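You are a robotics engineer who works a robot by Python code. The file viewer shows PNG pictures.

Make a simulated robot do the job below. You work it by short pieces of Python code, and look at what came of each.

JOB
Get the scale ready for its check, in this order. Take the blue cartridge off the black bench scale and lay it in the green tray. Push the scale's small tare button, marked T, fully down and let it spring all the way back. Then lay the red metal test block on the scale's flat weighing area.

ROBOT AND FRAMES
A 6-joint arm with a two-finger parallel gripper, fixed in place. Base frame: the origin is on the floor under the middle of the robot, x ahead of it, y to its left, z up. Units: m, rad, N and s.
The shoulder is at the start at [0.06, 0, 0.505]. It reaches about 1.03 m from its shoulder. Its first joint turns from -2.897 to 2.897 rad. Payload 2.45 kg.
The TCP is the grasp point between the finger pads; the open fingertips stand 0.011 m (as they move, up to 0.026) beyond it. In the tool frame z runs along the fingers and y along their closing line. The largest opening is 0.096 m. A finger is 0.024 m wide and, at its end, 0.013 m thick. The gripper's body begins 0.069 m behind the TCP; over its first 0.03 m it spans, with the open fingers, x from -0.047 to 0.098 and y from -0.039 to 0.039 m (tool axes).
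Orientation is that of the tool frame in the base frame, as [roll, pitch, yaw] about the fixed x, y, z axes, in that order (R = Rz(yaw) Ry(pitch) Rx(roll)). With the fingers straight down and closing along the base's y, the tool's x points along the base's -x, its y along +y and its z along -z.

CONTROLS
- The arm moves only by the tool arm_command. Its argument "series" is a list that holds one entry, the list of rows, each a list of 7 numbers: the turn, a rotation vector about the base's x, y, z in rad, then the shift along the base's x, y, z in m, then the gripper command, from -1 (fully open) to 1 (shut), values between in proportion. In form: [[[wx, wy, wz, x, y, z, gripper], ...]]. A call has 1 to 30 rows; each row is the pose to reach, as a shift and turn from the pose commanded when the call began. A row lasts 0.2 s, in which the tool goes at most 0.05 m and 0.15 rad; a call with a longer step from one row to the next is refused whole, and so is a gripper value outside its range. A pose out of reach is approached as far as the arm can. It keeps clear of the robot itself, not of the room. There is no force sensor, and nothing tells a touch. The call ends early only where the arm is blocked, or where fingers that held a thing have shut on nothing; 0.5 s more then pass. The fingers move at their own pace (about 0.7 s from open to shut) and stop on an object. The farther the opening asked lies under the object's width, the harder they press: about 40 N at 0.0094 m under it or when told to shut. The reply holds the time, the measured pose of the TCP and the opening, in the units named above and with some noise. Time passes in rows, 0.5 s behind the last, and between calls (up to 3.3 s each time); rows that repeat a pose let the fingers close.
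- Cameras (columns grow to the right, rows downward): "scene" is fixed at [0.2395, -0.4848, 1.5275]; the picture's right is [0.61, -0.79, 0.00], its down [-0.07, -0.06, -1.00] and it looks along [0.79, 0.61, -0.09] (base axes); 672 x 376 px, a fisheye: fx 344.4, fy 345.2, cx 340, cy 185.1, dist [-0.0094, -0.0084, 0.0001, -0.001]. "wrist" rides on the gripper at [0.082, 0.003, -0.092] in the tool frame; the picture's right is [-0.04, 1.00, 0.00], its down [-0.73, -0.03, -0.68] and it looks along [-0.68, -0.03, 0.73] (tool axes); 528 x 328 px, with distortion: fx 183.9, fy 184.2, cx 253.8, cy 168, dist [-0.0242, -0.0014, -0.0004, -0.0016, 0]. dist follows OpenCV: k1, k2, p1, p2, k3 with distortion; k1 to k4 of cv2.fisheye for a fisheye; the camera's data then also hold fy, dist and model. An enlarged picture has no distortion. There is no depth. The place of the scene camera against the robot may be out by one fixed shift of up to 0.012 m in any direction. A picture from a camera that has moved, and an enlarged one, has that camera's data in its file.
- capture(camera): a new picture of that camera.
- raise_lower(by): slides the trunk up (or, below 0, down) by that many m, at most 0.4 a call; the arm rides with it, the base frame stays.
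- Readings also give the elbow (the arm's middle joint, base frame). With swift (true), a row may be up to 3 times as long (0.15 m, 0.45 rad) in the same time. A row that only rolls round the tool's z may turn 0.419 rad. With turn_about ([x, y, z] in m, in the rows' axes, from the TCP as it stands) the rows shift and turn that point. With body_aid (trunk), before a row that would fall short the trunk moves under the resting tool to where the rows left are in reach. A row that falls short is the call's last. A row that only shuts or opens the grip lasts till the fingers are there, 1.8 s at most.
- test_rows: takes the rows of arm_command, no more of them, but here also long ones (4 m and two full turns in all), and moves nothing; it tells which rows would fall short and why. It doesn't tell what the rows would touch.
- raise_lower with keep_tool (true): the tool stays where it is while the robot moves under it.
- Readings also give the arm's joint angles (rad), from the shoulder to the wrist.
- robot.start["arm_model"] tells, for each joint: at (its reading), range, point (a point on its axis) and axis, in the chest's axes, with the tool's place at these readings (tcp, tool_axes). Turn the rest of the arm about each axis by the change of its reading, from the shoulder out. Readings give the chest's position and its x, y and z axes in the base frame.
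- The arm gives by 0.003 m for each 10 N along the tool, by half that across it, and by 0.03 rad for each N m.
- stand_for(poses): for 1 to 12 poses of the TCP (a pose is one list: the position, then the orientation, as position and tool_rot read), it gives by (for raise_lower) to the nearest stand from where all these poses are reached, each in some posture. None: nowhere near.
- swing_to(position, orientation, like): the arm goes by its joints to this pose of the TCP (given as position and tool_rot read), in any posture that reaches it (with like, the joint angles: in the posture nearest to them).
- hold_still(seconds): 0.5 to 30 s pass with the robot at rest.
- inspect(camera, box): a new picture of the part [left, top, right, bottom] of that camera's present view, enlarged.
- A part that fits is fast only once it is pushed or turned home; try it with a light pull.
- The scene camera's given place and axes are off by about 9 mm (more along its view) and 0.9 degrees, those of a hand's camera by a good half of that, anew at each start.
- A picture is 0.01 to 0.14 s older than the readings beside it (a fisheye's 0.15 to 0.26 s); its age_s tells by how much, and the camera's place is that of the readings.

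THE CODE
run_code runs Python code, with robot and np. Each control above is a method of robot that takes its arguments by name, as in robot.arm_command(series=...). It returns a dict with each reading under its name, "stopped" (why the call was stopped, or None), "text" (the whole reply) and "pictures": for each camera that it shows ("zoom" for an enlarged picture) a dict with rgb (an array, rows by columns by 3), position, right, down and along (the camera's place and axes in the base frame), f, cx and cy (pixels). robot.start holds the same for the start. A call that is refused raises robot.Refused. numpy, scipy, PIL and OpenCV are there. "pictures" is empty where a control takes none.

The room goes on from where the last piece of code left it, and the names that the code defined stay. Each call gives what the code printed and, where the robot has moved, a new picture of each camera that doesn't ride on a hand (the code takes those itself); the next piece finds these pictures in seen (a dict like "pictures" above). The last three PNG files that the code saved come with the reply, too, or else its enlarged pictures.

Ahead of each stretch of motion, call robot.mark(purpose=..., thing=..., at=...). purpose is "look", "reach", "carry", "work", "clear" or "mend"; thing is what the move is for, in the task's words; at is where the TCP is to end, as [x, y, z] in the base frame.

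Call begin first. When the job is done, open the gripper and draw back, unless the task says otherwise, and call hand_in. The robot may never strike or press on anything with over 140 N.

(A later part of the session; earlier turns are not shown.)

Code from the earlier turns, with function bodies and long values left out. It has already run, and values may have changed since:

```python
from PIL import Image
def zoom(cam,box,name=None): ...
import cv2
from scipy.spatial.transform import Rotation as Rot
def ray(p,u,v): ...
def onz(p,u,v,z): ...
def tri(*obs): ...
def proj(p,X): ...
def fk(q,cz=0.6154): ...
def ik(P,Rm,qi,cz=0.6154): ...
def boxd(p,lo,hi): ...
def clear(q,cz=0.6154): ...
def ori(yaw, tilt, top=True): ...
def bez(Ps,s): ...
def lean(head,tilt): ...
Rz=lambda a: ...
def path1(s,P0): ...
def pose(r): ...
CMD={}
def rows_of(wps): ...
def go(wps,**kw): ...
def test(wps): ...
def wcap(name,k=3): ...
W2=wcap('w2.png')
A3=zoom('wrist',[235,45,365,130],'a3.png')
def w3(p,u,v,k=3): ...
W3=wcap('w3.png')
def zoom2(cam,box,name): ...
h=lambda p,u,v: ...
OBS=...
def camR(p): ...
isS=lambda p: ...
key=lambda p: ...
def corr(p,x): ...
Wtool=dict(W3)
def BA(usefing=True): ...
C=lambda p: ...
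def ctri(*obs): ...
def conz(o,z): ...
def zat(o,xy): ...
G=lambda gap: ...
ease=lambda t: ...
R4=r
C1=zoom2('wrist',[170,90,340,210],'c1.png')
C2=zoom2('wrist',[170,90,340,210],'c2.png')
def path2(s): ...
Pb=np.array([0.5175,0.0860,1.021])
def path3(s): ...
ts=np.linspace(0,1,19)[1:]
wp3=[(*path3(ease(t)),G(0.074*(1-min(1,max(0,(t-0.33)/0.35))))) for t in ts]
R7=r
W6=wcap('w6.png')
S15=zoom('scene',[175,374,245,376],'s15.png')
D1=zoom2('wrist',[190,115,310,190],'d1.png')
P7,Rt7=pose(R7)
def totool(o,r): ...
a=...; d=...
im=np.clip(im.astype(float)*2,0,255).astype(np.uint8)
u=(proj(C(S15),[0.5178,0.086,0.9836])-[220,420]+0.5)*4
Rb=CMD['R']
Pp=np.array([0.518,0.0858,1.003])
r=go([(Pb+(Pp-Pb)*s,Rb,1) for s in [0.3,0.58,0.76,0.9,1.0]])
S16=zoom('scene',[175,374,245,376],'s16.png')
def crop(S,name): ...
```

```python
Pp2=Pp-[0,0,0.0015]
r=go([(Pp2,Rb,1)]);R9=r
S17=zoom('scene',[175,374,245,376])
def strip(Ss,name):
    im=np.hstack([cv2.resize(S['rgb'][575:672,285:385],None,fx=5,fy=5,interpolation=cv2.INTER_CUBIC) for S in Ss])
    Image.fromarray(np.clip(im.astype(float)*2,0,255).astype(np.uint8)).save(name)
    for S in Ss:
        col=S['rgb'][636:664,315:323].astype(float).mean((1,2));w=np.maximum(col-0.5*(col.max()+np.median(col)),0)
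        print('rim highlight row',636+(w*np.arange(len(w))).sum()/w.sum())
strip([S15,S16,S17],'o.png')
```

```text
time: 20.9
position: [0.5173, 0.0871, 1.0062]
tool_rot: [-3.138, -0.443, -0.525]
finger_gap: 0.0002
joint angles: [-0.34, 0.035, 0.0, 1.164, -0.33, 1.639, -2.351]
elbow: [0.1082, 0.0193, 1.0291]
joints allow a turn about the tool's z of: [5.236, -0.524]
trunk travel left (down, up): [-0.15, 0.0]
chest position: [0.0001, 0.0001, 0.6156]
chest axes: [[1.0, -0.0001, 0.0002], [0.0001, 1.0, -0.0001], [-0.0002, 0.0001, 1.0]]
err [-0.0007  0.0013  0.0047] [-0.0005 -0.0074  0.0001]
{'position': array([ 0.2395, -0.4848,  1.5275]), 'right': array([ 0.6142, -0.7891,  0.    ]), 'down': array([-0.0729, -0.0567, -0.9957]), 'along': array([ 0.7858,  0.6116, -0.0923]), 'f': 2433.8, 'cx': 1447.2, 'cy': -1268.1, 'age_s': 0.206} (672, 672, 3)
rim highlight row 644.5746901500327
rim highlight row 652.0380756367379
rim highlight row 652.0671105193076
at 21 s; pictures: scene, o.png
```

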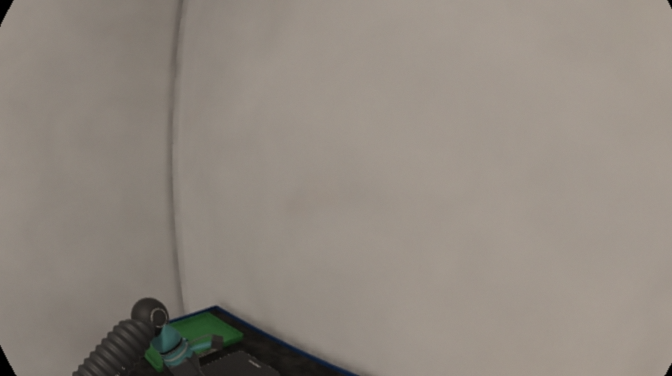

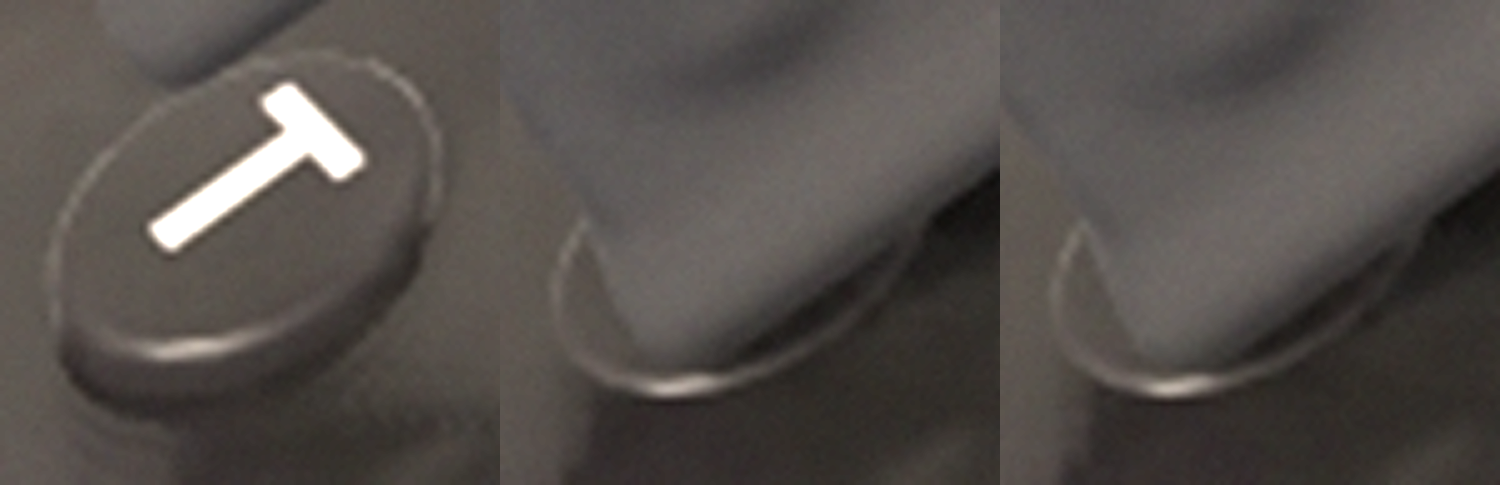

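```python
Pk=np.array([0.4750,-0.0496,0.9905]);hk=-103.8
def path4(s):
    e=min(1,max(0,(s-0.10)/0.80));e=0.6*e+0.4*ease(e)
    return bez([Pp2,Pp2+[0,0,0.075],[0.485,0.0,1.07],Pk+[0.002,0.008,0.075],Pk],s),ori(-30+(hk+30)*e,25+5*e)
ts=np.linspace(0,1,18)[1:]
es=lambda t:0.5*t+0.5*ease(t)
wp4=[(*path4(es(t)),G(0.078*min(1,max(0,(t-0.13)/0.4)))) for t in ts]
def chk(wp,q,Pp,Rp):
    for P,R,g in wp:
        q,e=ik(P,R,q);print(P,round(g,2),q,round(e,4),clear(q),round(np.linalg.norm(P-Pp),3),round(Rot.from_matrix(R@Rp.T).magnitude(),3));Pp=P;Rp=R
    return q
q=chk(wp4,np.array(r['joint angles']),Pp2,Rb)
t=test(wp4)
Ps=np.array([0.612,0.140,1.0075])
def path5(s):
    e=min(1,max(0,(s-0.07)/0.83));e=0.7*e+0.3*ease(e)
    return bez([Pk,Pk+[0,0,0.075],[0.55,0.02,1.06],Ps+[-0.003,0,0.06],Ps],s),ori(hk*(1-e),30)
wp5=[(*path5(es(t)),1) for t in np.linspace(0,1,23)[1:]]
q=chk(wp5,q,Pk,ori(hk,30))
```

```text
[0.5178 0.0852 1.0113] 1.0 [-0.3371  0.0461  0.      1.1349 -0.3275  1.6604 -2.3601] 0.0 [0.2756 0.2505 0.1876] 0.01 0.0
[0.5169 0.0829 1.0221] 1.0 [-0.3323  0.0579  0.      1.0888 -0.3273  1.6914 -2.3753] 0.0 [0.2718 0.2459 0.1928] 0.011 0.0
[0.5152 0.0783 1.0328] 0.81 [-0.3281  0.0718  0.      1.0401 -0.3384  1.7306 -2.3643] 0.0 [0.2672 0.2404 0.1972] 0.012 0.031
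[0.5125 0.0709 1.0426] 0.57 [-0.3251  0.0882  0.      0.9912 -0.3647  1.7787 -2.3183] 0.0 [0.2618 0.234  0.1997] 0.013 0.072
[0.5089 0.061  1.0507] 0.33 [-0.319   0.1035  0.      0.9484 -0.3972  1.8283 -2.2577] 0.0 [0.2567 0.2278 0.2008] 0.013 0.093
[0.5046 0.0488 1.0567] 0.09 [-0.3092  0.1177  0.      0.9133 -0.4342  1.8785 -2.1839] 0.0 [0.2519 0.222  0.2005] 0.014 0.113
[0.4998 0.035  1.0603] -0.14 [-0.2954  0.1315  0.      0.8864 -0.473   1.9285 -2.0997] 0.0 [0.2469 0.2162 0.1984] 0.015 0.128
[0.495  0.0205 1.0616] -0.38 [-0.2774  0.1449  0.      0.8678 -0.5102  1.9769 -2.0086] 0.0 [0.242  0.2104 0.1948] 0.015 0.139
[0.4904 0.0062 1.0603] -0.62 [-0.2559  0.1578  0.      0.8577 -0.5425  2.0221 -1.9141] 0.0 [0.2371 0.2047 0.1898] 0.015 0.142
[ 0.4863 -0.0071  1.0568] -0.62 [-0.232   0.1692  0.      0.8571 -0.5672  2.0616 -1.8192] 0.0 [0.2328 0.1996 0.1839] 0.014 0.139
[ 0.4829 -0.0189  1.051 ] -0.62 [-0.2076  0.1778  0.      0.8672 -0.5827  2.0928 -1.7269] 0.0 [0.2294 0.1956 0.1776] 0.014 0.128
[ 0.4802 -0.0287  1.0432] -0.62 [-0.1846  0.1822  0.      0.8886 -0.5887  2.1134 -1.6396] 0.0 [0.2275 0.1933 0.1713] 0.013 0.113
[ 0.4782 -0.0364  1.0336] -0.62 [-0.1646  0.182   0.      0.9207 -0.5865  2.1224 -1.56  ] 0.0 [0.2274 0.193  0.1653] 0.012 0.093
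[ 0.4768 -0.042   1.0228] -0.62 [-0.1487  0.1773  0.      0.9615 -0.5785  2.12   -1.4906] 0.0 [0.2289 0.1947 0.1599] 0.012 0.072
[ 0.4759 -0.0459  1.0114] -0.62 [-0.1386  0.1634  0.      1.0146 -0.567   2.0974 -1.4489] 0.0 [0.2338 0.2002 0.1562] 0.012 0.031
[ 0.4753 -0.0483  1.0003] -0.62 [-0.1334  0.1445  0.      1.0716 -0.5561  2.0626 -1.4303] 0.0 [0.2406 0.2079 0.1534] 0.011 0.0
[ 0.475  -0.0496  0.9905] -0.62 [-0.1305  0.1302  0.      1.118  -0.5476  2.0338 -1.4139] 0.0 [0.2457 0.2137 0.1499] 0.01 0.0
would fall short: row 10, 11, 12, 13, 14, 15, 16, 17 (row 10: joint 5 at its end (1 is at the shoulder); short by 0.013 m and 0.14 rad; no clear posture reaches the last pose from here; it does with the tool turned by [-0.052, -0.227, 0.122] rad about the base axes; with body_aid the robot looks for a place from which the rows are in reach)
[ 0.4753 -0.0493  0.9979] 1 [-0.1311  0.1407  0.      1.0834 -0.554   2.0545 -1.4276] 0.0 [0.242  0.2094 0.1526] 0.007 0.0
[ 0.4764 -0.0483  1.0061] 1 [-0.1331  0.1558  0.      1.0401 -0.562   2.0795 -1.4428] 0.0 [0.2365 0.2033 0.1545] 0.008 0.0
[ 0.4786 -0.046   1.0146] 1 [-0.1406  0.1651  0.      1.0029 -0.5722  2.0883 -1.4866] 0.0 [0.2332 0.1995 0.1577] 0.009 0.037
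[ 0.4823 -0.0423  1.023 ] 1 [-0.1532  0.1695  0.      0.9723 -0.582   2.0813 -1.5541] 0.0 [0.2318 0.198  0.1617] 0.01 0.071
[ 0.4874 -0.0368  1.0308] 1 [-0.1691  0.1742  0.      0.9424 -0.5888  2.0677 -1.6296] 0.0 [0.2302 0.1963 0.1651] 0.011 0.085
[ 0.4942 -0.0293  1.0377] 1 [-0.1876  0.179   0.      0.9145 -0.591   2.0467 -1.712 ] 0.0 [0.2287 0.1947 0.1683] 0.012 0.099
[ 0.5024 -0.0197  1.0436] 1 [-0.208   0.1836  0.      0.8897 -0.5871  2.0182 -1.8001] 0.0 [0.2273 0.1932 0.171 ] 0.014 0.113
[ 0.5119 -0.0082  1.0484] 1 [-0.229   0.1881  0.      0.8685 -0.5759  1.9827 -1.893 ] 0.0 [0.226  0.1919 0.1731] 0.016 0.124
[0.5225 0.0051 1.052 ] 1 [-0.2493  0.1924  0.      0.851  -0.5568  1.9412 -1.99  ] 0.0 [0.2248 0.1907 0.1745] 0.017 0.133
[0.5337 0.0199 1.0544] 1 [-0.2676  0.1968  0.      0.8372 -0.5294  1.8953 -2.09  ] 0.0 [0.2235 0.1894 0.1753] 0.019 0.139
[0.5452 0.0358 1.0556] 1 [-0.283   0.2017  0.      0.8265 -0.4945  1.847  -2.1923] 0.0 [0.222  0.1879 0.1752] 0.02 0.142
[0.5566 0.0521 1.0556] 1 [-0.2948  0.2072  0.      0.8188 -0.4529  1.7982 -2.2955] 0.0 [0.2203 0.1861 0.1743] 0.02 0.142
[0.5674 0.0682 1.0545] 1 [-0.3028  0.2132  0.      0.814  -0.4065  1.7508 -2.3979] 0.0 [0.2182 0.1839 0.1725] 0.02 0.138
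[0.5774 0.0837 1.0522] 1 [-0.3074  0.2193  0.      0.8127 -0.3572  1.7061 -2.4975] 0.0 [0.2161 0.1817 0.1701] 0.019 0.13
[0.5863 0.0979 1.0489] 1 [-0.3089  0.2247  0.      0.8159 -0.3074  1.6646 -2.592 ] 0.0 [0.2142 0.1796 0.1671] 0.017 0.12
[0.5939 0.1103 1.0445] 1 [-0.308   0.2284  0.      0.8247 -0.2593  1.6262 -2.6795] 0.0 [0.2128 0.1781 0.1639] 0.015 0.108
[0.6    0.1206 1.0392] 1 [-0.3052  0.2295  0.      0.8399 -0.2148  1.5904 -2.7582] 0.0 [0.2124 0.1775 0.1609] 0.013 0.094
[0.6047 0.1286 1.0332] 1 [-0.3009  0.2274  0.      0.8617 -0.1753  1.5567 -2.8271] 0.0 [0.213  0.1782 0.1582] 0.011 0.08
[0.6081 0.1342 1.0267] 1 [-0.2978  0.2231  0.      0.8878 -0.1474  1.5268 -2.8751] 0.0 [0.2145 0.1798 0.1559] 0.009 0.055
[0.6102 0.1378 1.0199] 1 [-0.3038  0.2199  0.      0.9127 -0.1504  1.5061 -2.8666] 0.0 [0.2158 0.1813 0.1532] 0.008 0.0
[0.6115 0.1395 1.0134] 1 [-0.3066  0.2133  0.      0.9415 -0.152   1.4845 -2.8606] 0.0 [0.2183 0.1841 0.1512] 0.007 0.0
[0.612  0.14   1.0075] 1 [-0.3072  0.2052  0.      0.9702 -0.1526  1.4643 -2.857 ] 0.0 [0.2213 0.1873 0.1499] 0.006 0.0
at 21 s; pictures: scene
```

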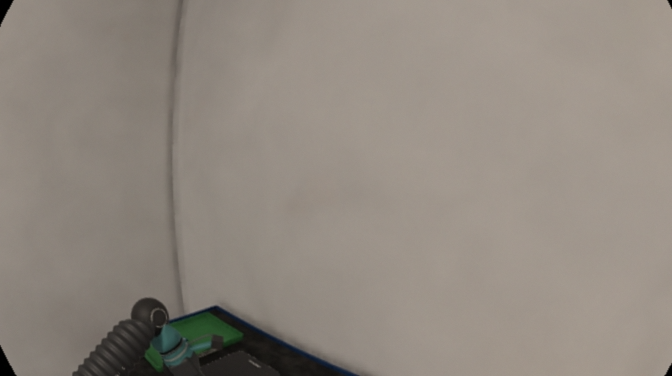

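```python
for top,hd in [(True,-103.8),(False,76.2)]:
  for tilt in [10,15,20,25,30]:
    print('top',top,'tilt',tilt)
    for nm,P,yaw in [('block',[0.474,-0.054,0.989],hd),('above',[0.474,-0.054,1.025],hd),('scale',[0.607,0.14,1.006],0 if top else 15),('above',[0.60,0.13,1.03],0 if top else 15)]:
        q,e=ik(np.array(P),ori(yaw,tilt,top),[-0.1,0.2,0,0.9,0,1.8,-2 if top else -0.7])
        print('  ',nm,yaw,q,round(e,4),clear(q))
```

```text
top True tilt 10
   block -103.8 [ 0.0394  0.1043  0.      1.0788 -0.187   1.9871 -1.4425] 0.0 [0.2547 0.2237 0.1686]
   above -103.8 [ 0.0394  0.1688  0.      0.8855 -0.1999  2.1135 -1.4704] 0.0 [0.2314 0.1971 0.1761]
   scale 0 [-0.2686  0.6175  0.      0.2    -0.0552  2.1527 -2.9072] 0.0013 [0.0595 0.0263 0.0436]
   above 0 [-0.2539  0.5866  0.      0.2    -0.0535  2.1654 -2.9221] 0.0121 [0.0705 0.0348 0.058 ]
top True tilt 15
   block -103.8 [-0.0039  0.1097  0.      1.0844 -0.2794  1.9972 -1.4357] 0.0 [0.2528 0.2214 0.165 ]
   above -103.8 [-0.0039  0.1726  0.      0.8937 -0.2987  2.1197 -1.4769] 0.0 [0.2299 0.1955 0.1729]
   scale 0 [-0.2784  0.428   0.      0.5666 -0.075   1.8939 -2.8959] 0.0 [0.1351 0.0964 0.1027]
   above 0 [-0.2631  0.5317  0.      0.2917 -0.0764  2.0637 -2.9232] 0.0 [0.0927 0.0547 0.0778]
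top True tilt 20
   block -103.8 [-0.0452  0.1148  0.      1.0949 -0.3703  2.0067 -1.4297] 0.0 [0.251  0.2194 0.1606]
   above -103.8 [-0.0452  0.1753  0.      0.9083 -0.3958  2.1237 -1.4833] 0.0 [0.229  0.1945 0.1692]
   scale 0 [-0.2888  0.3316  0.      0.7415 -0.0988  1.732  -2.8851] 0.0 [0.1736 0.1358 0.1274]
   above 0 [-0.273   0.3684  0.      0.6049 -0.0955  1.83   -2.9087] 0.0 [0.1589 0.1202 0.1265]
top True tilt 25
   block -103.8 [-0.0844  0.1197  0.      1.1101 -0.4596  2.0157 -1.4243] 0.0 [0.2494 0.2176 0.1556]
   above -103.8 [-0.0844  0.1769  0.      0.929  -0.4906  2.1259 -1.4888] 0.0 [0.2286 0.1941 0.1651]
   scale 0 [-0.2995  0.2548  0.      0.8785 -0.125   1.5889 -2.8709] 0.0 [0.203  0.1672 0.1428]
   above 0 [-0.2834  0.2762  0.      0.7728 -0.119   1.6708 -2.8953] 0.0 [0.1947 0.158  0.1485]
top True tilt 30
   block -103.8 [-0.121   0.1242  0.      1.1299 -0.5469  2.024  -1.4192] 0.0 [0.2479 0.2161 0.1499]
   above -103.8 [-0.121   0.1776  0.      0.9553 -0.5828  2.1265 -1.4933] 0.0 [0.2286 0.1942 0.1605]
   scale 0 [-0.3105  0.1886  0.      0.9972 -0.1544  1.4546 -2.8523] 0.0 [0.2273 0.194  0.1523]
   above 0 [-0.2941  0.2016  0.      0.9074 -0.1455  1.5281 -2.8787] 0.0 [0.2223 0.1883 0.1621]
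top False tilt 10
   block 76.2 [ 0.222   0.0813  0.      1.1072  0.1876  1.9437 -1.4825] 0.0 [0.2633 0.2347 0.175 ]
   above 76.2 [ 0.222   0.1431  0.      0.9197  0.1988  2.067  -1.4559] 0.0 [0.242  0.2099 0.1848]
   scale 15 [-0.2497  0.6165  0.      0.1999  0.0026  2.1496 -0.0103] 0.0006 [0.0587 0.0253 0.0431]
   above 15 [-0.2343  0.5857  0.      0.2     0.0059  2.1626 -0.0235] 0.0114 [0.0698 0.0339 0.0574]
top False tilt 15
   block 76.2 [ 0.2675  0.0756  0.      1.1263  0.2805  1.9333 -1.4964] 0.0 [0.2655 0.2377 0.1744]
   above 76.2 [ 0.2675  0.1348  0.      0.9437  0.2962  2.0516 -1.458 ] 0.0 [0.2454 0.2142 0.1854]
   scale 15 [-0.2493  0.4178  0.      0.584   0.0035  1.878  -0.0109] 0.0 [0.138  0.0991 0.1045]
   above 15 [-0.2333  0.507   0.      0.3397  0.0083  2.0332 -0.0237] 0.0 [0.1012 0.0626 0.0844]
top False tilt 20
   block 76.2 [ 0.3118  0.0703  0.      1.1495  0.3722  1.9238 -1.5119] 0.0 [0.2676 0.2407 0.1727]
   above 76.2 [ 0.3118  0.1263  0.      0.9729  0.3917  2.0359 -1.4629] 0.0 [0.249  0.2187 0.1853]
   scale 15 [-0.2488  0.3212  0.      0.7575  0.0045  1.7138 -0.0114] 0.0 [0.1763 0.1384 0.1287]
   above 15 [-0.2322  0.3573  0.      0.623   0.0105  1.8123 -0.0252] 0.0 [0.1618 0.123  0.1282]
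top False tilt 25
   block 76.2 [ 0.3545  0.0654  0.      1.1766  0.4625  1.9155 -1.5289] 0.0 [0.2696 0.2434 0.1697]
   above 76.2 [ 0.3545  0.1177  0.      1.0065  0.4851  2.0203 -1.4707] 0.0 [0.2526 0.2232 0.1842]
   scale 15 [-0.2483  0.2434  0.      0.8948  0.0057  1.5669 -0.0121] 0.0 [0.2059 0.17   0.1437]
   above 15 [-0.231   0.2652  0.      0.7892  0.0131  1.651  -0.0267] 0.0 [0.1974 0.1606 0.1496]
top False tilt 30
   block 76.2 [ 0.395   0.061   0.      1.2072  0.5512  1.9085 -1.5472] 0.0 [0.2713 0.2461 0.1656]
   above 76.2 [ 0.395   0.1092  0.      1.0441  0.5762  2.0056 -1.481 ] 0.0 [0.2559 0.2277 0.182 ]
   scale 15 [-0.2478  0.1759  0.      1.0141  0.0071  1.428  -0.013 ] 0.0 [0.2306 0.1973 0.1529]
   above 15 [-0.2298  0.1898  0.      0.9236  0.016   1.5047 -0.0286] 0.0 [0.2254 0.1912 0.1627]
at 21 s; pictures: none, as the robot has not moved
```

```python
Wtool['position']=np.array([0.082,0.003,-0.092])
for n,q in {'dFL':(515,568),'dNL':(560,625),'bFL':(1187,336),'bFR':(1372,282),'bNR':(1372,357),'bNL':(1195,409)}.items(): OBS[n].append(w3(W6,*q))
OBS['dFR'].append(h(D1,296,373))
CX,PTS=BA(True)
bcen=np.mean([PTS[n] for n in ['bFL','bFR','bNL','bNR']],0)
ax=PTS['bFL']+PTS['bNL']-PTS['bFR']-PTS['bNR'];print(bcen,np.degrees(np.arctan2(ax[1],ax[0])))
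bc=[conz(h(A3,*q),bcen[2]-0.001) for q in [(222,392),(642,42),(811,334),(375,632)]]
print('block',np.mean(bc,0),np.linalg.norm(bc[0]-bc[1]),np.linalg.norm(bc[1]-bc[2]))
print('mat corner',ctri(w3(W2,1190,266),w3(W3,1305,775),w3(W6,1495,445)))
def tl(o):
    p=dict(o[0]);p.update({k:Wtool[k] for k in ['position','right','down','along']})
    a,d=ray(C(p),o[1],o[2]);return a+d*(0.0115-a[0])/d[0]
print('tips',tl(w3(W3,540,450)),tl(h(C1,216,291)),tl(h(C2,315,263)),tl(h(D1,541,188)))
```

```text
cost 36.61006956105662 n 304 
 [ 0.0022 -0.0028 -0.0024  0.0039 -0.0045 -0.0155 -0.0039  0.0119 -0.0028
  0.0011  0.0092 -0.0049  0.0115  0.0089] 
 [0.0005 0.0007 0.0009 0.0011 0.0013 0.0017 0.0033 0.0046 0.0023 0.0043
 0.0028 0.0048 0.0005 0.0008]
cFL [0.6614 0.1653 1.0009] [0.0006 0.0005 0.0009]
cFR [0.6615 0.1153 1.0008] [0.0006 0.0005 0.0009]
cNR [0.5823 0.1145 1.0007] [0.0006 0.0004 0.0009]
cNL [0.5817 0.1649 1.0009] [0.0005 0.0004 0.0009]
pF [0.6493 0.1402 1.0021] [0.0006 0.0005 0.0009]
pN [0.5938 0.1399 1.002 ] [0.0005 0.0004 0.0009]
lFL [0.6394 0.1501 1.0016] [0.0006 0.0005 0.0009]
lFR [0.6395 0.1303 1.0016] [0.0006 0.0005 0.0009]
lNR [0.6039 0.1301 1.0015] [0.0005 0.0004 0.0009]
lNL [0.6037 0.1499 1.0015] [0.0005 0.0004 0.0009]
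dFL [0.5301 0.1696 0.9804] [0.0005 0.0003 0.0009]
dFR [0.5301 0.1098 0.9803] [0.0005 0.0003 0.0008]
dNR [0.5064 0.11   0.9804] [0.0005 0.0003 0.0008]
dNL [0.5061 0.1696 0.9804] [0.0005 0.0003 0.0008]
Tb [0.5141 0.0855 0.9828] [0.0005 0.0004 0.0008]
Tt [0.5228 0.0854 0.9828] [0.0005 0.0004 0.0008]
bFR [ 0.4779 -0.0822  0.9827] [0.0007 0.0005 0.0008]
bNR [ 0.4585 -0.0775  0.9827] [0.0007 0.0005 0.0008]
bFL [ 0.4898 -0.0335  0.9828] [0.0006 0.0005 0.0008]
bNL [ 0.4703 -0.0289  0.9828] [0.0006 0.0005 0.0008]
kNR [ 0.3869 -0.1375  0.9718] [0.0024 0.0025 0.004 ]
kNL [0.3834 0.5397 0.9718] [0.005  0.0097 0.004 ]
kFL [0.8379 0.5364 0.9718] [0.0109 0.0158 0.004 ]
[ 0.4741 -0.0555  0.9827] 76.35656369908617
block [ 0.4735 -0.0555  0.9817] 0.07932955395057759 0.04892087332078375
mat corner (array([ 0.3935, -0.1291,  0.9607]), [0.0007, 0.0006, 0.0002])
tips [ 0.0115 -0.0493  0.0085] [ 0.0115 -0.0385  0.0162] [ 0.0115 -0.0265  0.0224] [ 0.0115 -0.0003  0.0234]
at 21 s; pictures: none, as the robot has not moved
```

```python
hk=-13.7
Pk=np.array([0.4722,-0.0550,0.9835])
def path4(s):
    e=ease(min(1,max(0,(s-0.12)/0.6)))
    return bez([Pp2,Pp2+[0,0,0.06],[0.49,0.0,1.06],Pk+[0,0,0.065],Pk+[0,0,0.04],Pk],s),ori(-30+(hk+30)*e,25)
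ts=np.linspace(0,1,15)[1:]
es=lambda t:0.2*t+0.8*ease(t)
wp4=[(*path4(es(t)),G(0.096*min(1,max(0,(t-0.2)/0.29)))) for t in ts]
q=chk(wp4,np.array(r['joint angles']),Pp2,Rb)
t=test(wp4)
if 'every row' in t['text']:
    robot.mark(purpose='reach',thing='red metal test block',at=Pk.tolist())
    r=go(wp4);R10=r
    W7=wcap('w7.png')
    S18=zoom('scene',[100,370,400,376],'s18.png')
    S19=zoom('scene',[175,374,245,376],'s19.png')
```

```text
[0.5178 0.0852 1.0089] 1.0 [-0.3371  0.0429  0.      1.1456 -0.3273  1.6533 -2.3576] 0.0 [0.2766 0.2518 0.1865] 0.007 0.0
[0.5167 0.0817 1.0203] 1.0 [-0.3296  0.0535  0.      1.0994 -0.3262  1.6848 -2.3757] 0.0 [0.2732 0.2475 0.1923] 0.012 0.0
[0.5137 0.0725 1.0323] 0.9 [-0.3097  0.0574  0.      1.0585 -0.3213  1.7141 -2.4054] 0.0 [0.2718 0.2457 0.199 ] 0.015 0.001
[0.5085 0.0566 1.0422] 0.41 [-0.2709  0.0455  0.      1.0421 -0.3039  1.7251 -2.4635] 0.0 [0.2755 0.2497 0.2068] 0.019 0.019
[0.5015 0.0352 1.0482] -0.08 [-0.2113  0.0174  0.      1.0562 -0.2685  1.7124 -2.5569] 0.0 [0.2843 0.2601 0.215 ] 0.023 0.045
[0.4937 0.0113 1.0496] -0.58 [-0.1355 -0.0191  0.      1.0928 -0.2169  1.6828 -2.6773] 0.0 [0.29   0.2741 0.2221] 0.025 0.064
[ 0.4864 -0.0114  1.0467] -1.0 [-0.0549 -0.0549  0.      1.1403 -0.1581  1.6465 -2.8055] 0.0 [0.29   0.2882 0.2264] 0.024 0.069
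[ 0.4803 -0.03    1.0402] -1.0 [ 0.0155 -0.0849  0.      1.1916 -0.1062  1.6105 -2.9151] 0.0 [0.29   0.3002 0.2268] 0.021 0.057
[ 0.4761 -0.0429  1.0309] -1.0 [ 0.0633 -0.1088  0.      1.2439 -0.0746  1.5761 -2.9809] 0.0 [0.29   0.3097 0.2236] 0.016 0.028
[ 0.4737 -0.0503  1.0198] -1.0 [ 0.0871 -0.1283  0.      1.2959 -0.064   1.5421 -3.0016] 0.0 [0.29   0.3174 0.2176] 0.014 0.001
[ 0.4726 -0.0537  1.0082] -1.0 [ 0.0978 -0.1447  0.      1.3457 -0.0596  1.5082 -3.0094] 0.0 [0.29   0.3238 0.21  ] 0.012 0.0
[ 0.4723 -0.0548  0.9973] -1.0 [ 0.1012 -0.1578  0.      1.3894 -0.0583  1.4774 -3.0109] 0.0 [0.29   0.329  0.2021] 0.011 0.0
[ 0.4722 -0.055   0.9886] -1.0 [ 0.1018 -0.1672  0.      1.4228 -0.0582  1.4534 -3.01  ] 0.0 [0.29   0.3326 0.1955] 0.009 0.0
[ 0.4722 -0.055   0.9835] -1.0 [ 0.1019 -0.1724  0.      1.4419 -0.0583  1.4395 -3.0092] 0.0 [0.29   0.3347 0.1915] 0.005 0.0
every row is in reach
time: 24.1
position: [0.4724, -0.0556, 0.9834]
tool_rot: [-3.139, -0.435, -0.24]
finger_gap: 0.096
joint angles: [0.103, -0.171, 0.0, 1.44, -0.056, 1.442, -3.012]
elbow: [0.0271, 0.0024, 1.0312]
joints allow a turn about the tool's z of: [5.934, 0.0]
trunk travel left (down, up): [-0.15, 0.0]
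chest position: [0.0002, 0.0001, 0.6155]
chest axes: [[1.0, 0.0, 0.0], [0.0, 1.0, -0.0001], [0.0, 0.0001, 1.0]]
err [ 0.0002 -0.0006 -0.0001] [0.0026 0.0007 0.0002]
{'position': array([ 0.2395, -0.4848,  1.5275]), 'right': array([ 0.6142, -0.7891,  0.    ]), 'down': array([-0.0729, -0.0567, -0.9957]), 'along': array([ 0.7858,  0.6116, -0.0923]), 'f': 565.2, 'cx': 560.0, 'cy': -56.8, 'age_s': 0.192} (672, 672, 3)
{'position': array([ 0.2395, -0.4848,  1.5275]), 'right': array([ 0.6142, -0.7891,  0.    ]), 'down': array([-0.0729, -0.0567, -0.9957]), 'along': array([ 0.7858,  0.6116, -0.0923]), 'f': 2433.8, 'cx': 1447.2, 'cy': -1268.1, 'age_s': 0.192} (672, 672, 3)
at 24 s; pictures: scene, w7.png, s18.png, s19.png
```

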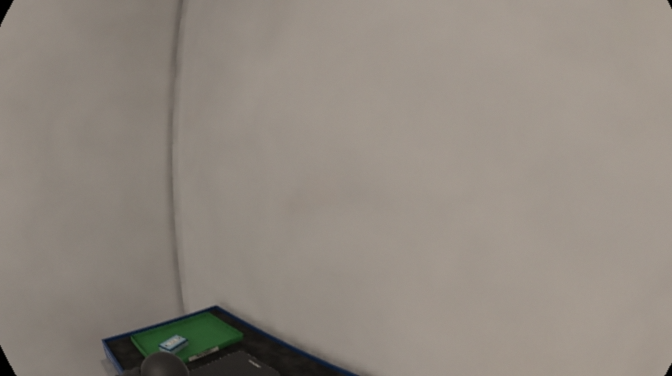

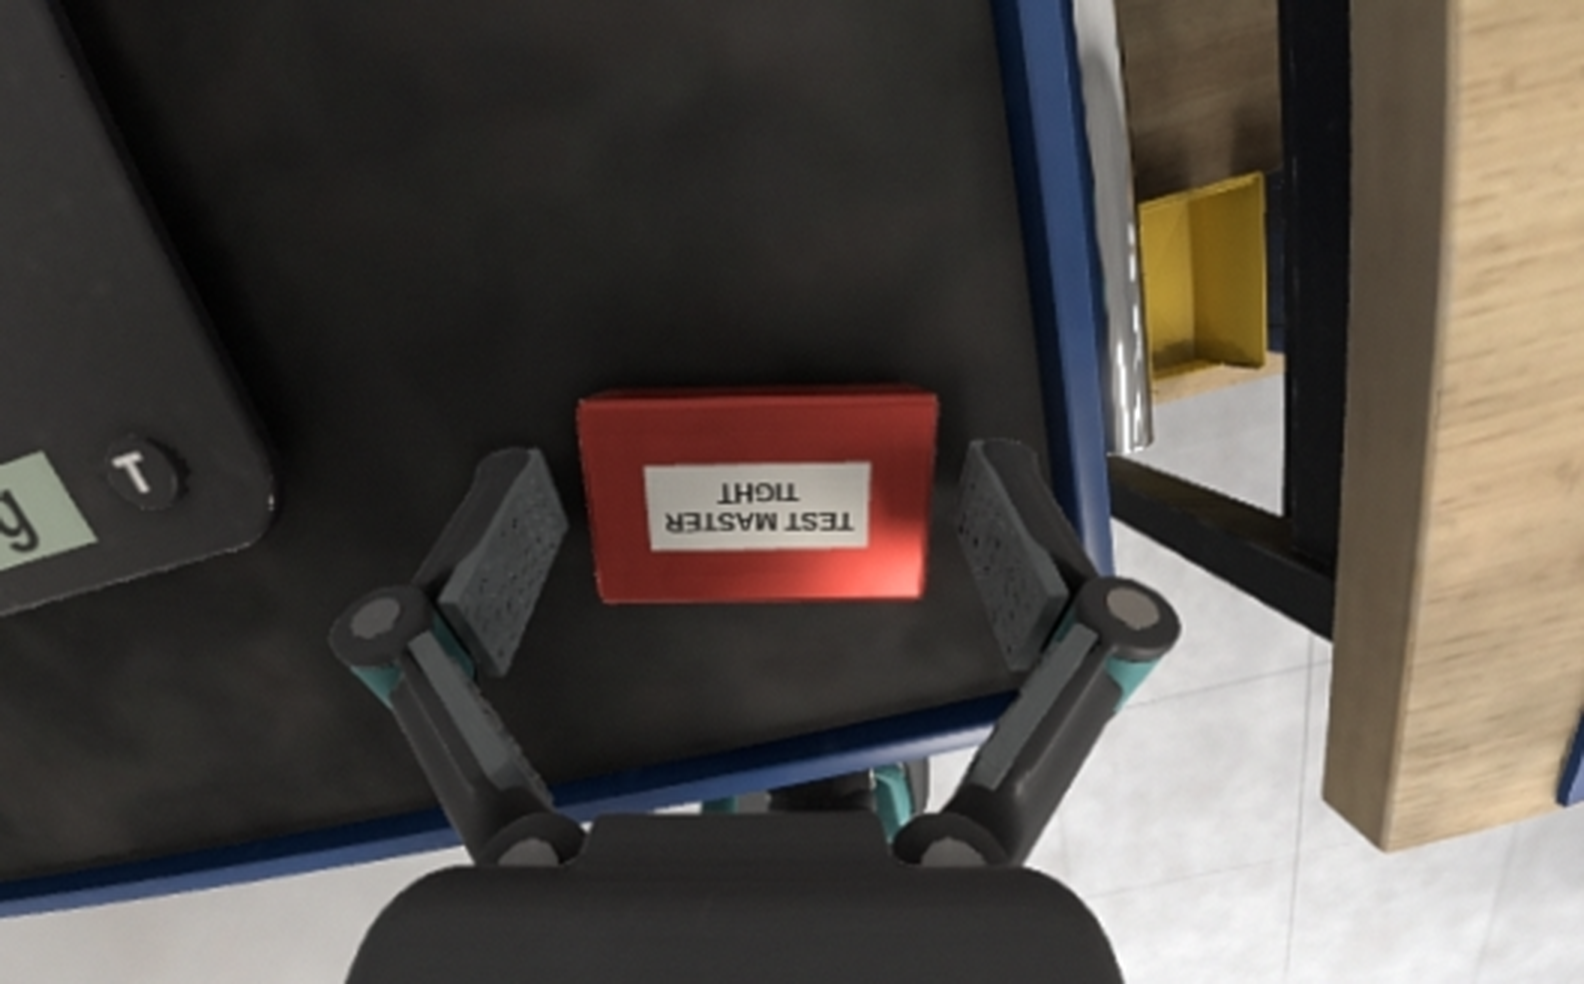

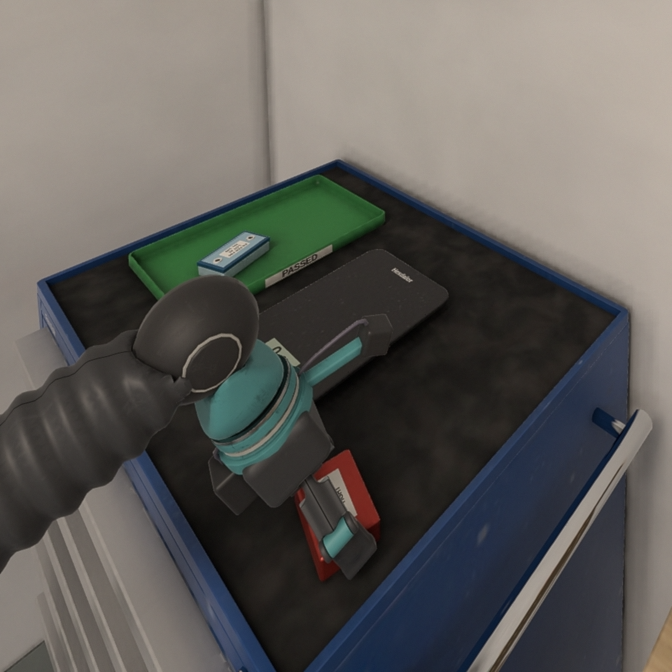

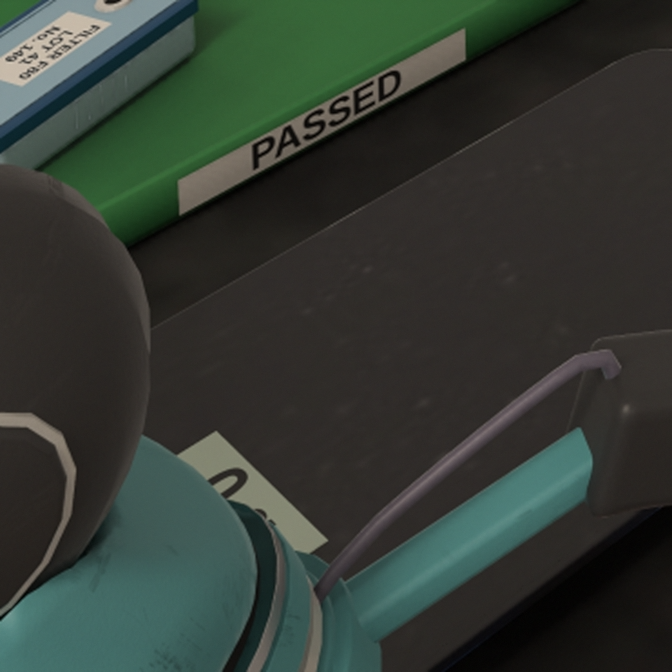

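```python
E0=zoom2('wrist',[10,130,100,186],'e0.png')
E1=zoom2('wrist',[170,110,340,215],'e1.png')
Rk=CMD['R']
r=go([(Pk,Rk,1)]);R11=r
E2=zoom2('wrist',[170,110,340,215],'e2.png')
Ps=np.array([0.615,0.140,1.0022])
def path5(s):
    e=ease(min(1,max(0,(s-0.35)/0.5)))
    return bez([Pk,Pk+[0,0,0.07],[0.53,0.02,1.05],Ps+[-0.004,-0.002,0.05],Ps],s),ori(hk*(1-e),25)
wp5=[(*path5(ease(t)),1) for t in np.linspace(0,1,18)[1:]]
q=chk(wp5,np.array(r['joint angles']),Pk,Rk)
t=test(wp5)
```

```text
time: 25.3
position: [0.4724, -0.0555, 0.9836]
tool_rot: [-3.14, -0.435, -0.238]
finger_gap: 0.0801
joint angles: [0.103, -0.173, 0.0, 1.44, -0.058, 1.442, -3.011]
elbow: [0.0271, 0.0024, 1.0312]
joints allow a turn about the tool's z of: [5.934, 0.0]
trunk travel left (down, up): [-0.15, 0.0]
chest position: [0.0002, 0.0001, 0.6155]
chest axes: [[1.0, 0.0, 0.0], [0.0, 1.0, -0.0001], [0.0, 0.0001, 1.0]]
err [ 0.0002 -0.0005  0.0001] [0.0017 0.001  0.0018]
[ 0.4722 -0.055   0.9862] 1 [ 0.1017 -0.1696  0.      1.4316 -0.0583  1.447  -3.0095] 0.0 [0.29   0.3335 0.1936] 0.003 0.0
[ 0.4727 -0.0543  0.9936] 1 [ 0.0997 -0.1609  0.      1.4028 -0.059   1.4672 -3.0088] 0.0 [0.29   0.3302 0.1992] 0.007 0.0
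[ 0.4745 -0.052   1.0038] 1 [ 0.092  -0.146   0.      1.3597 -0.0621  1.4958 -3.0033] 0.0 [0.29   0.3243 0.2062] 0.011 0.0
[ 0.4786 -0.0466  1.0149] 1 [ 0.0744 -0.1239  0.      1.3062 -0.0694  1.5282 -2.9889] 0.0 [0.29   0.3157 0.2125] 0.013 0.0
[ 0.4859 -0.0368  1.0253] 1 [ 0.0437 -0.0941  0.      1.2459 -0.0821  1.5607 -2.9631] 0.0 [0.29   0.3039 0.2163] 0.016 0.0
[ 0.4969 -0.0221  1.034 ] 1 [-0.0002 -0.0559  0.      1.1806 -0.1003  1.5913 -2.9258] 0.0 [0.29   0.2886 0.2164] 0.02 0.0
[ 0.5113 -0.0025  1.0401] 1 [-0.0543 -0.009   0.      1.111  -0.1222  1.6192 -2.8811] 0.0 [0.29   0.2698 0.2124] 0.025 0.001
[0.5283 0.0209 1.0436] 1 [-0.1072  0.0443  0.      1.0393 -0.1331  1.6405 -2.8602] 0.0 [0.2755 0.2485 0.2047] 0.029 0.027
[0.5468 0.0465 1.0443] 1 [-0.1541  0.1009  0.      0.9679 -0.131   1.6544 -2.867 ] 0.0 [0.2562 0.2259 0.1937] 0.032 0.052
[0.5651 0.0719 1.0424] 1 [-0.1941  0.1577  0.      0.9003 -0.1223  1.6628 -2.8872] 0.0 [0.2364 0.2035 0.1807] 0.031 0.062
[0.5816 0.0949 1.0383] 1 [-0.2271  0.2095  0.      0.8427 -0.1136  1.6664 -2.9062] 0.0 [0.2181 0.1831 0.1672] 0.029 0.054
[0.5951 0.1136 1.0321] 1 [-0.2536  0.2505  0.      0.8038 -0.1104  1.6635 -2.9127] 0.0 [0.2034 0.1673 0.1551] 0.024 0.034
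[0.6048 0.1269 1.0246] 1 [-0.2742  0.276   0.      0.7901 -0.115   1.6529 -2.9013] 0.0 [0.1945 0.1577 0.1458] 0.018 0.009
[0.6108 0.135  1.0167] 1 [-0.287   0.285   0.      0.8018 -0.1201  1.6337 -2.8876] 0.0 [0.1914 0.1546 0.1404] 0.013 0.0
[0.6137 0.1387 1.0094] 1 [-0.2928  0.2822  0.      0.8284 -0.1223  1.6107 -2.8797] 0.0 [0.1926 0.1559 0.138 ] 0.009 0.0
[0.6148 0.1399 1.0042] 1 [-0.2944  0.2757  0.      0.8539 -0.1229  1.592  -2.8759] 0.0 [0.1952 0.1586 0.1371] 0.005 0.0
[0.615  0.14   1.0022] 1 [-0.2946  0.2726  0.      0.8644 -0.123   1.5847 -2.8748] 0.0 [0.1963 0.1599 0.1368] 0.002 0.0
every row is in reach
at 25 s; pictures: scene, e0.png, e1.png, e2.png
```

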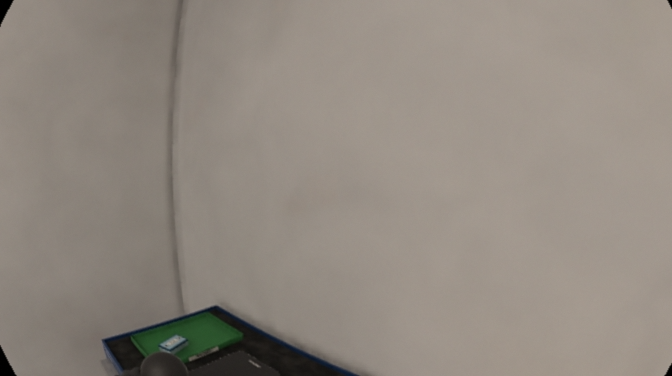

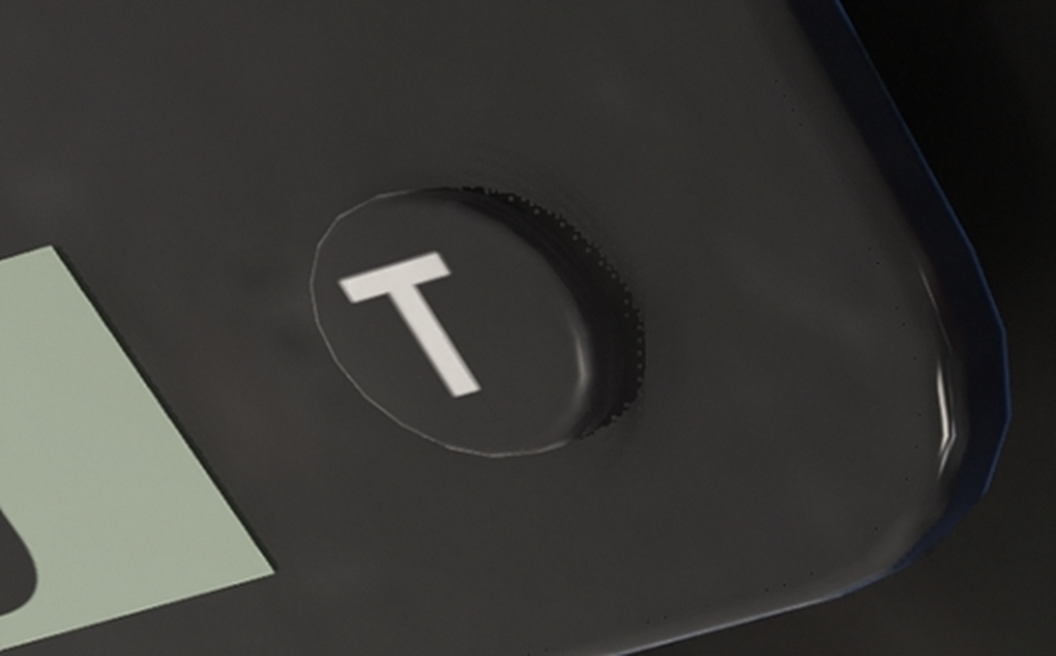

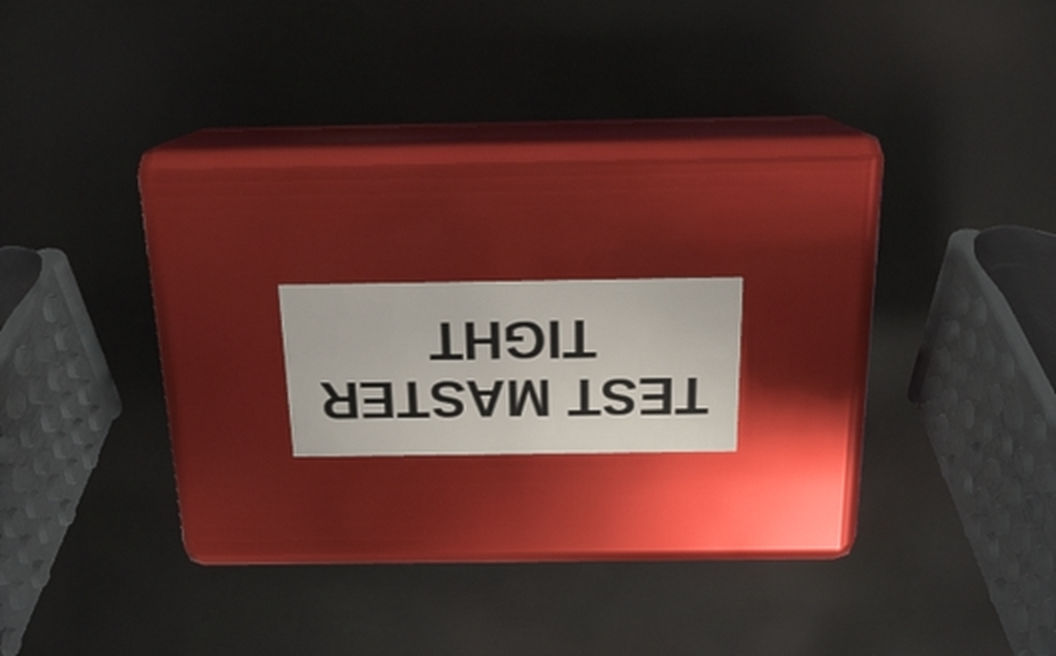

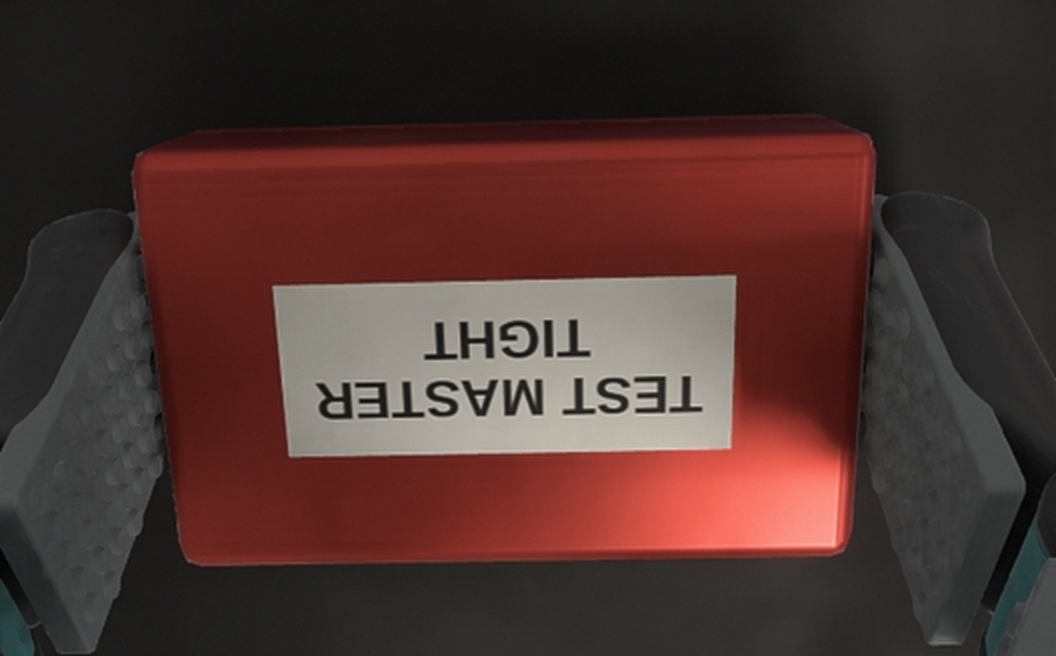

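```python
Ps=np.array([0.615,0.140,1.0016])
wp5=[(*path5(ease(t)),1) for t in np.linspace(0,1,18)[1:]]
robot.mark(purpose='carry',thing='red metal test block',at=Ps.tolist())
r=go(wp5);R12=r
W8=wcap('w8.png')
S20=zoom('scene',[170,372,300,376],'s20.png')
E3=zoom2('wrist',[170,110,340,215],'e3.png')
```

```text
time: 29.1
position: [0.6156, 0.1404, 1.0013]
tool_rot: [-3.138, -0.435, -0.003]
finger_gap: 0.0801
joint angles: [-0.293, 0.274, 0.0, 0.862, -0.12, 1.585, -2.873]
elbow: [0.2004, 0.045, 1.0055]
joints allow a turn about the tool's z of: [5.76, 0.0]
trunk travel left (down, up): [-0.15, 0.0]
chest position: [0.0003, 0.0002, 0.6155]
chest axes: [[1.0, 0.0, -0.0002], [0.0, 1.0, -0.0002], [0.0002, 0.0002, 1.0]]
err [ 0.0006  0.0004 -0.0003] [ 0.0033  0.0013 -0.0015]
{'position': array([ 0.2395, -0.4848,  1.5275]), 'right': array([ 0.6142, -0.7891,  0.    ]), 'down': array([-0.0729, -0.0567, -0.9957]), 'along': array([ 0.7858,  0.6116, -0.0923]), 'f': 1381.2, 'cx': 852.0, 'cy': -560.8, 'age_s': 0.22} (672, 672, 3)
at 29 s; pictures: scene, w8.png, s20.png, e3.png
```

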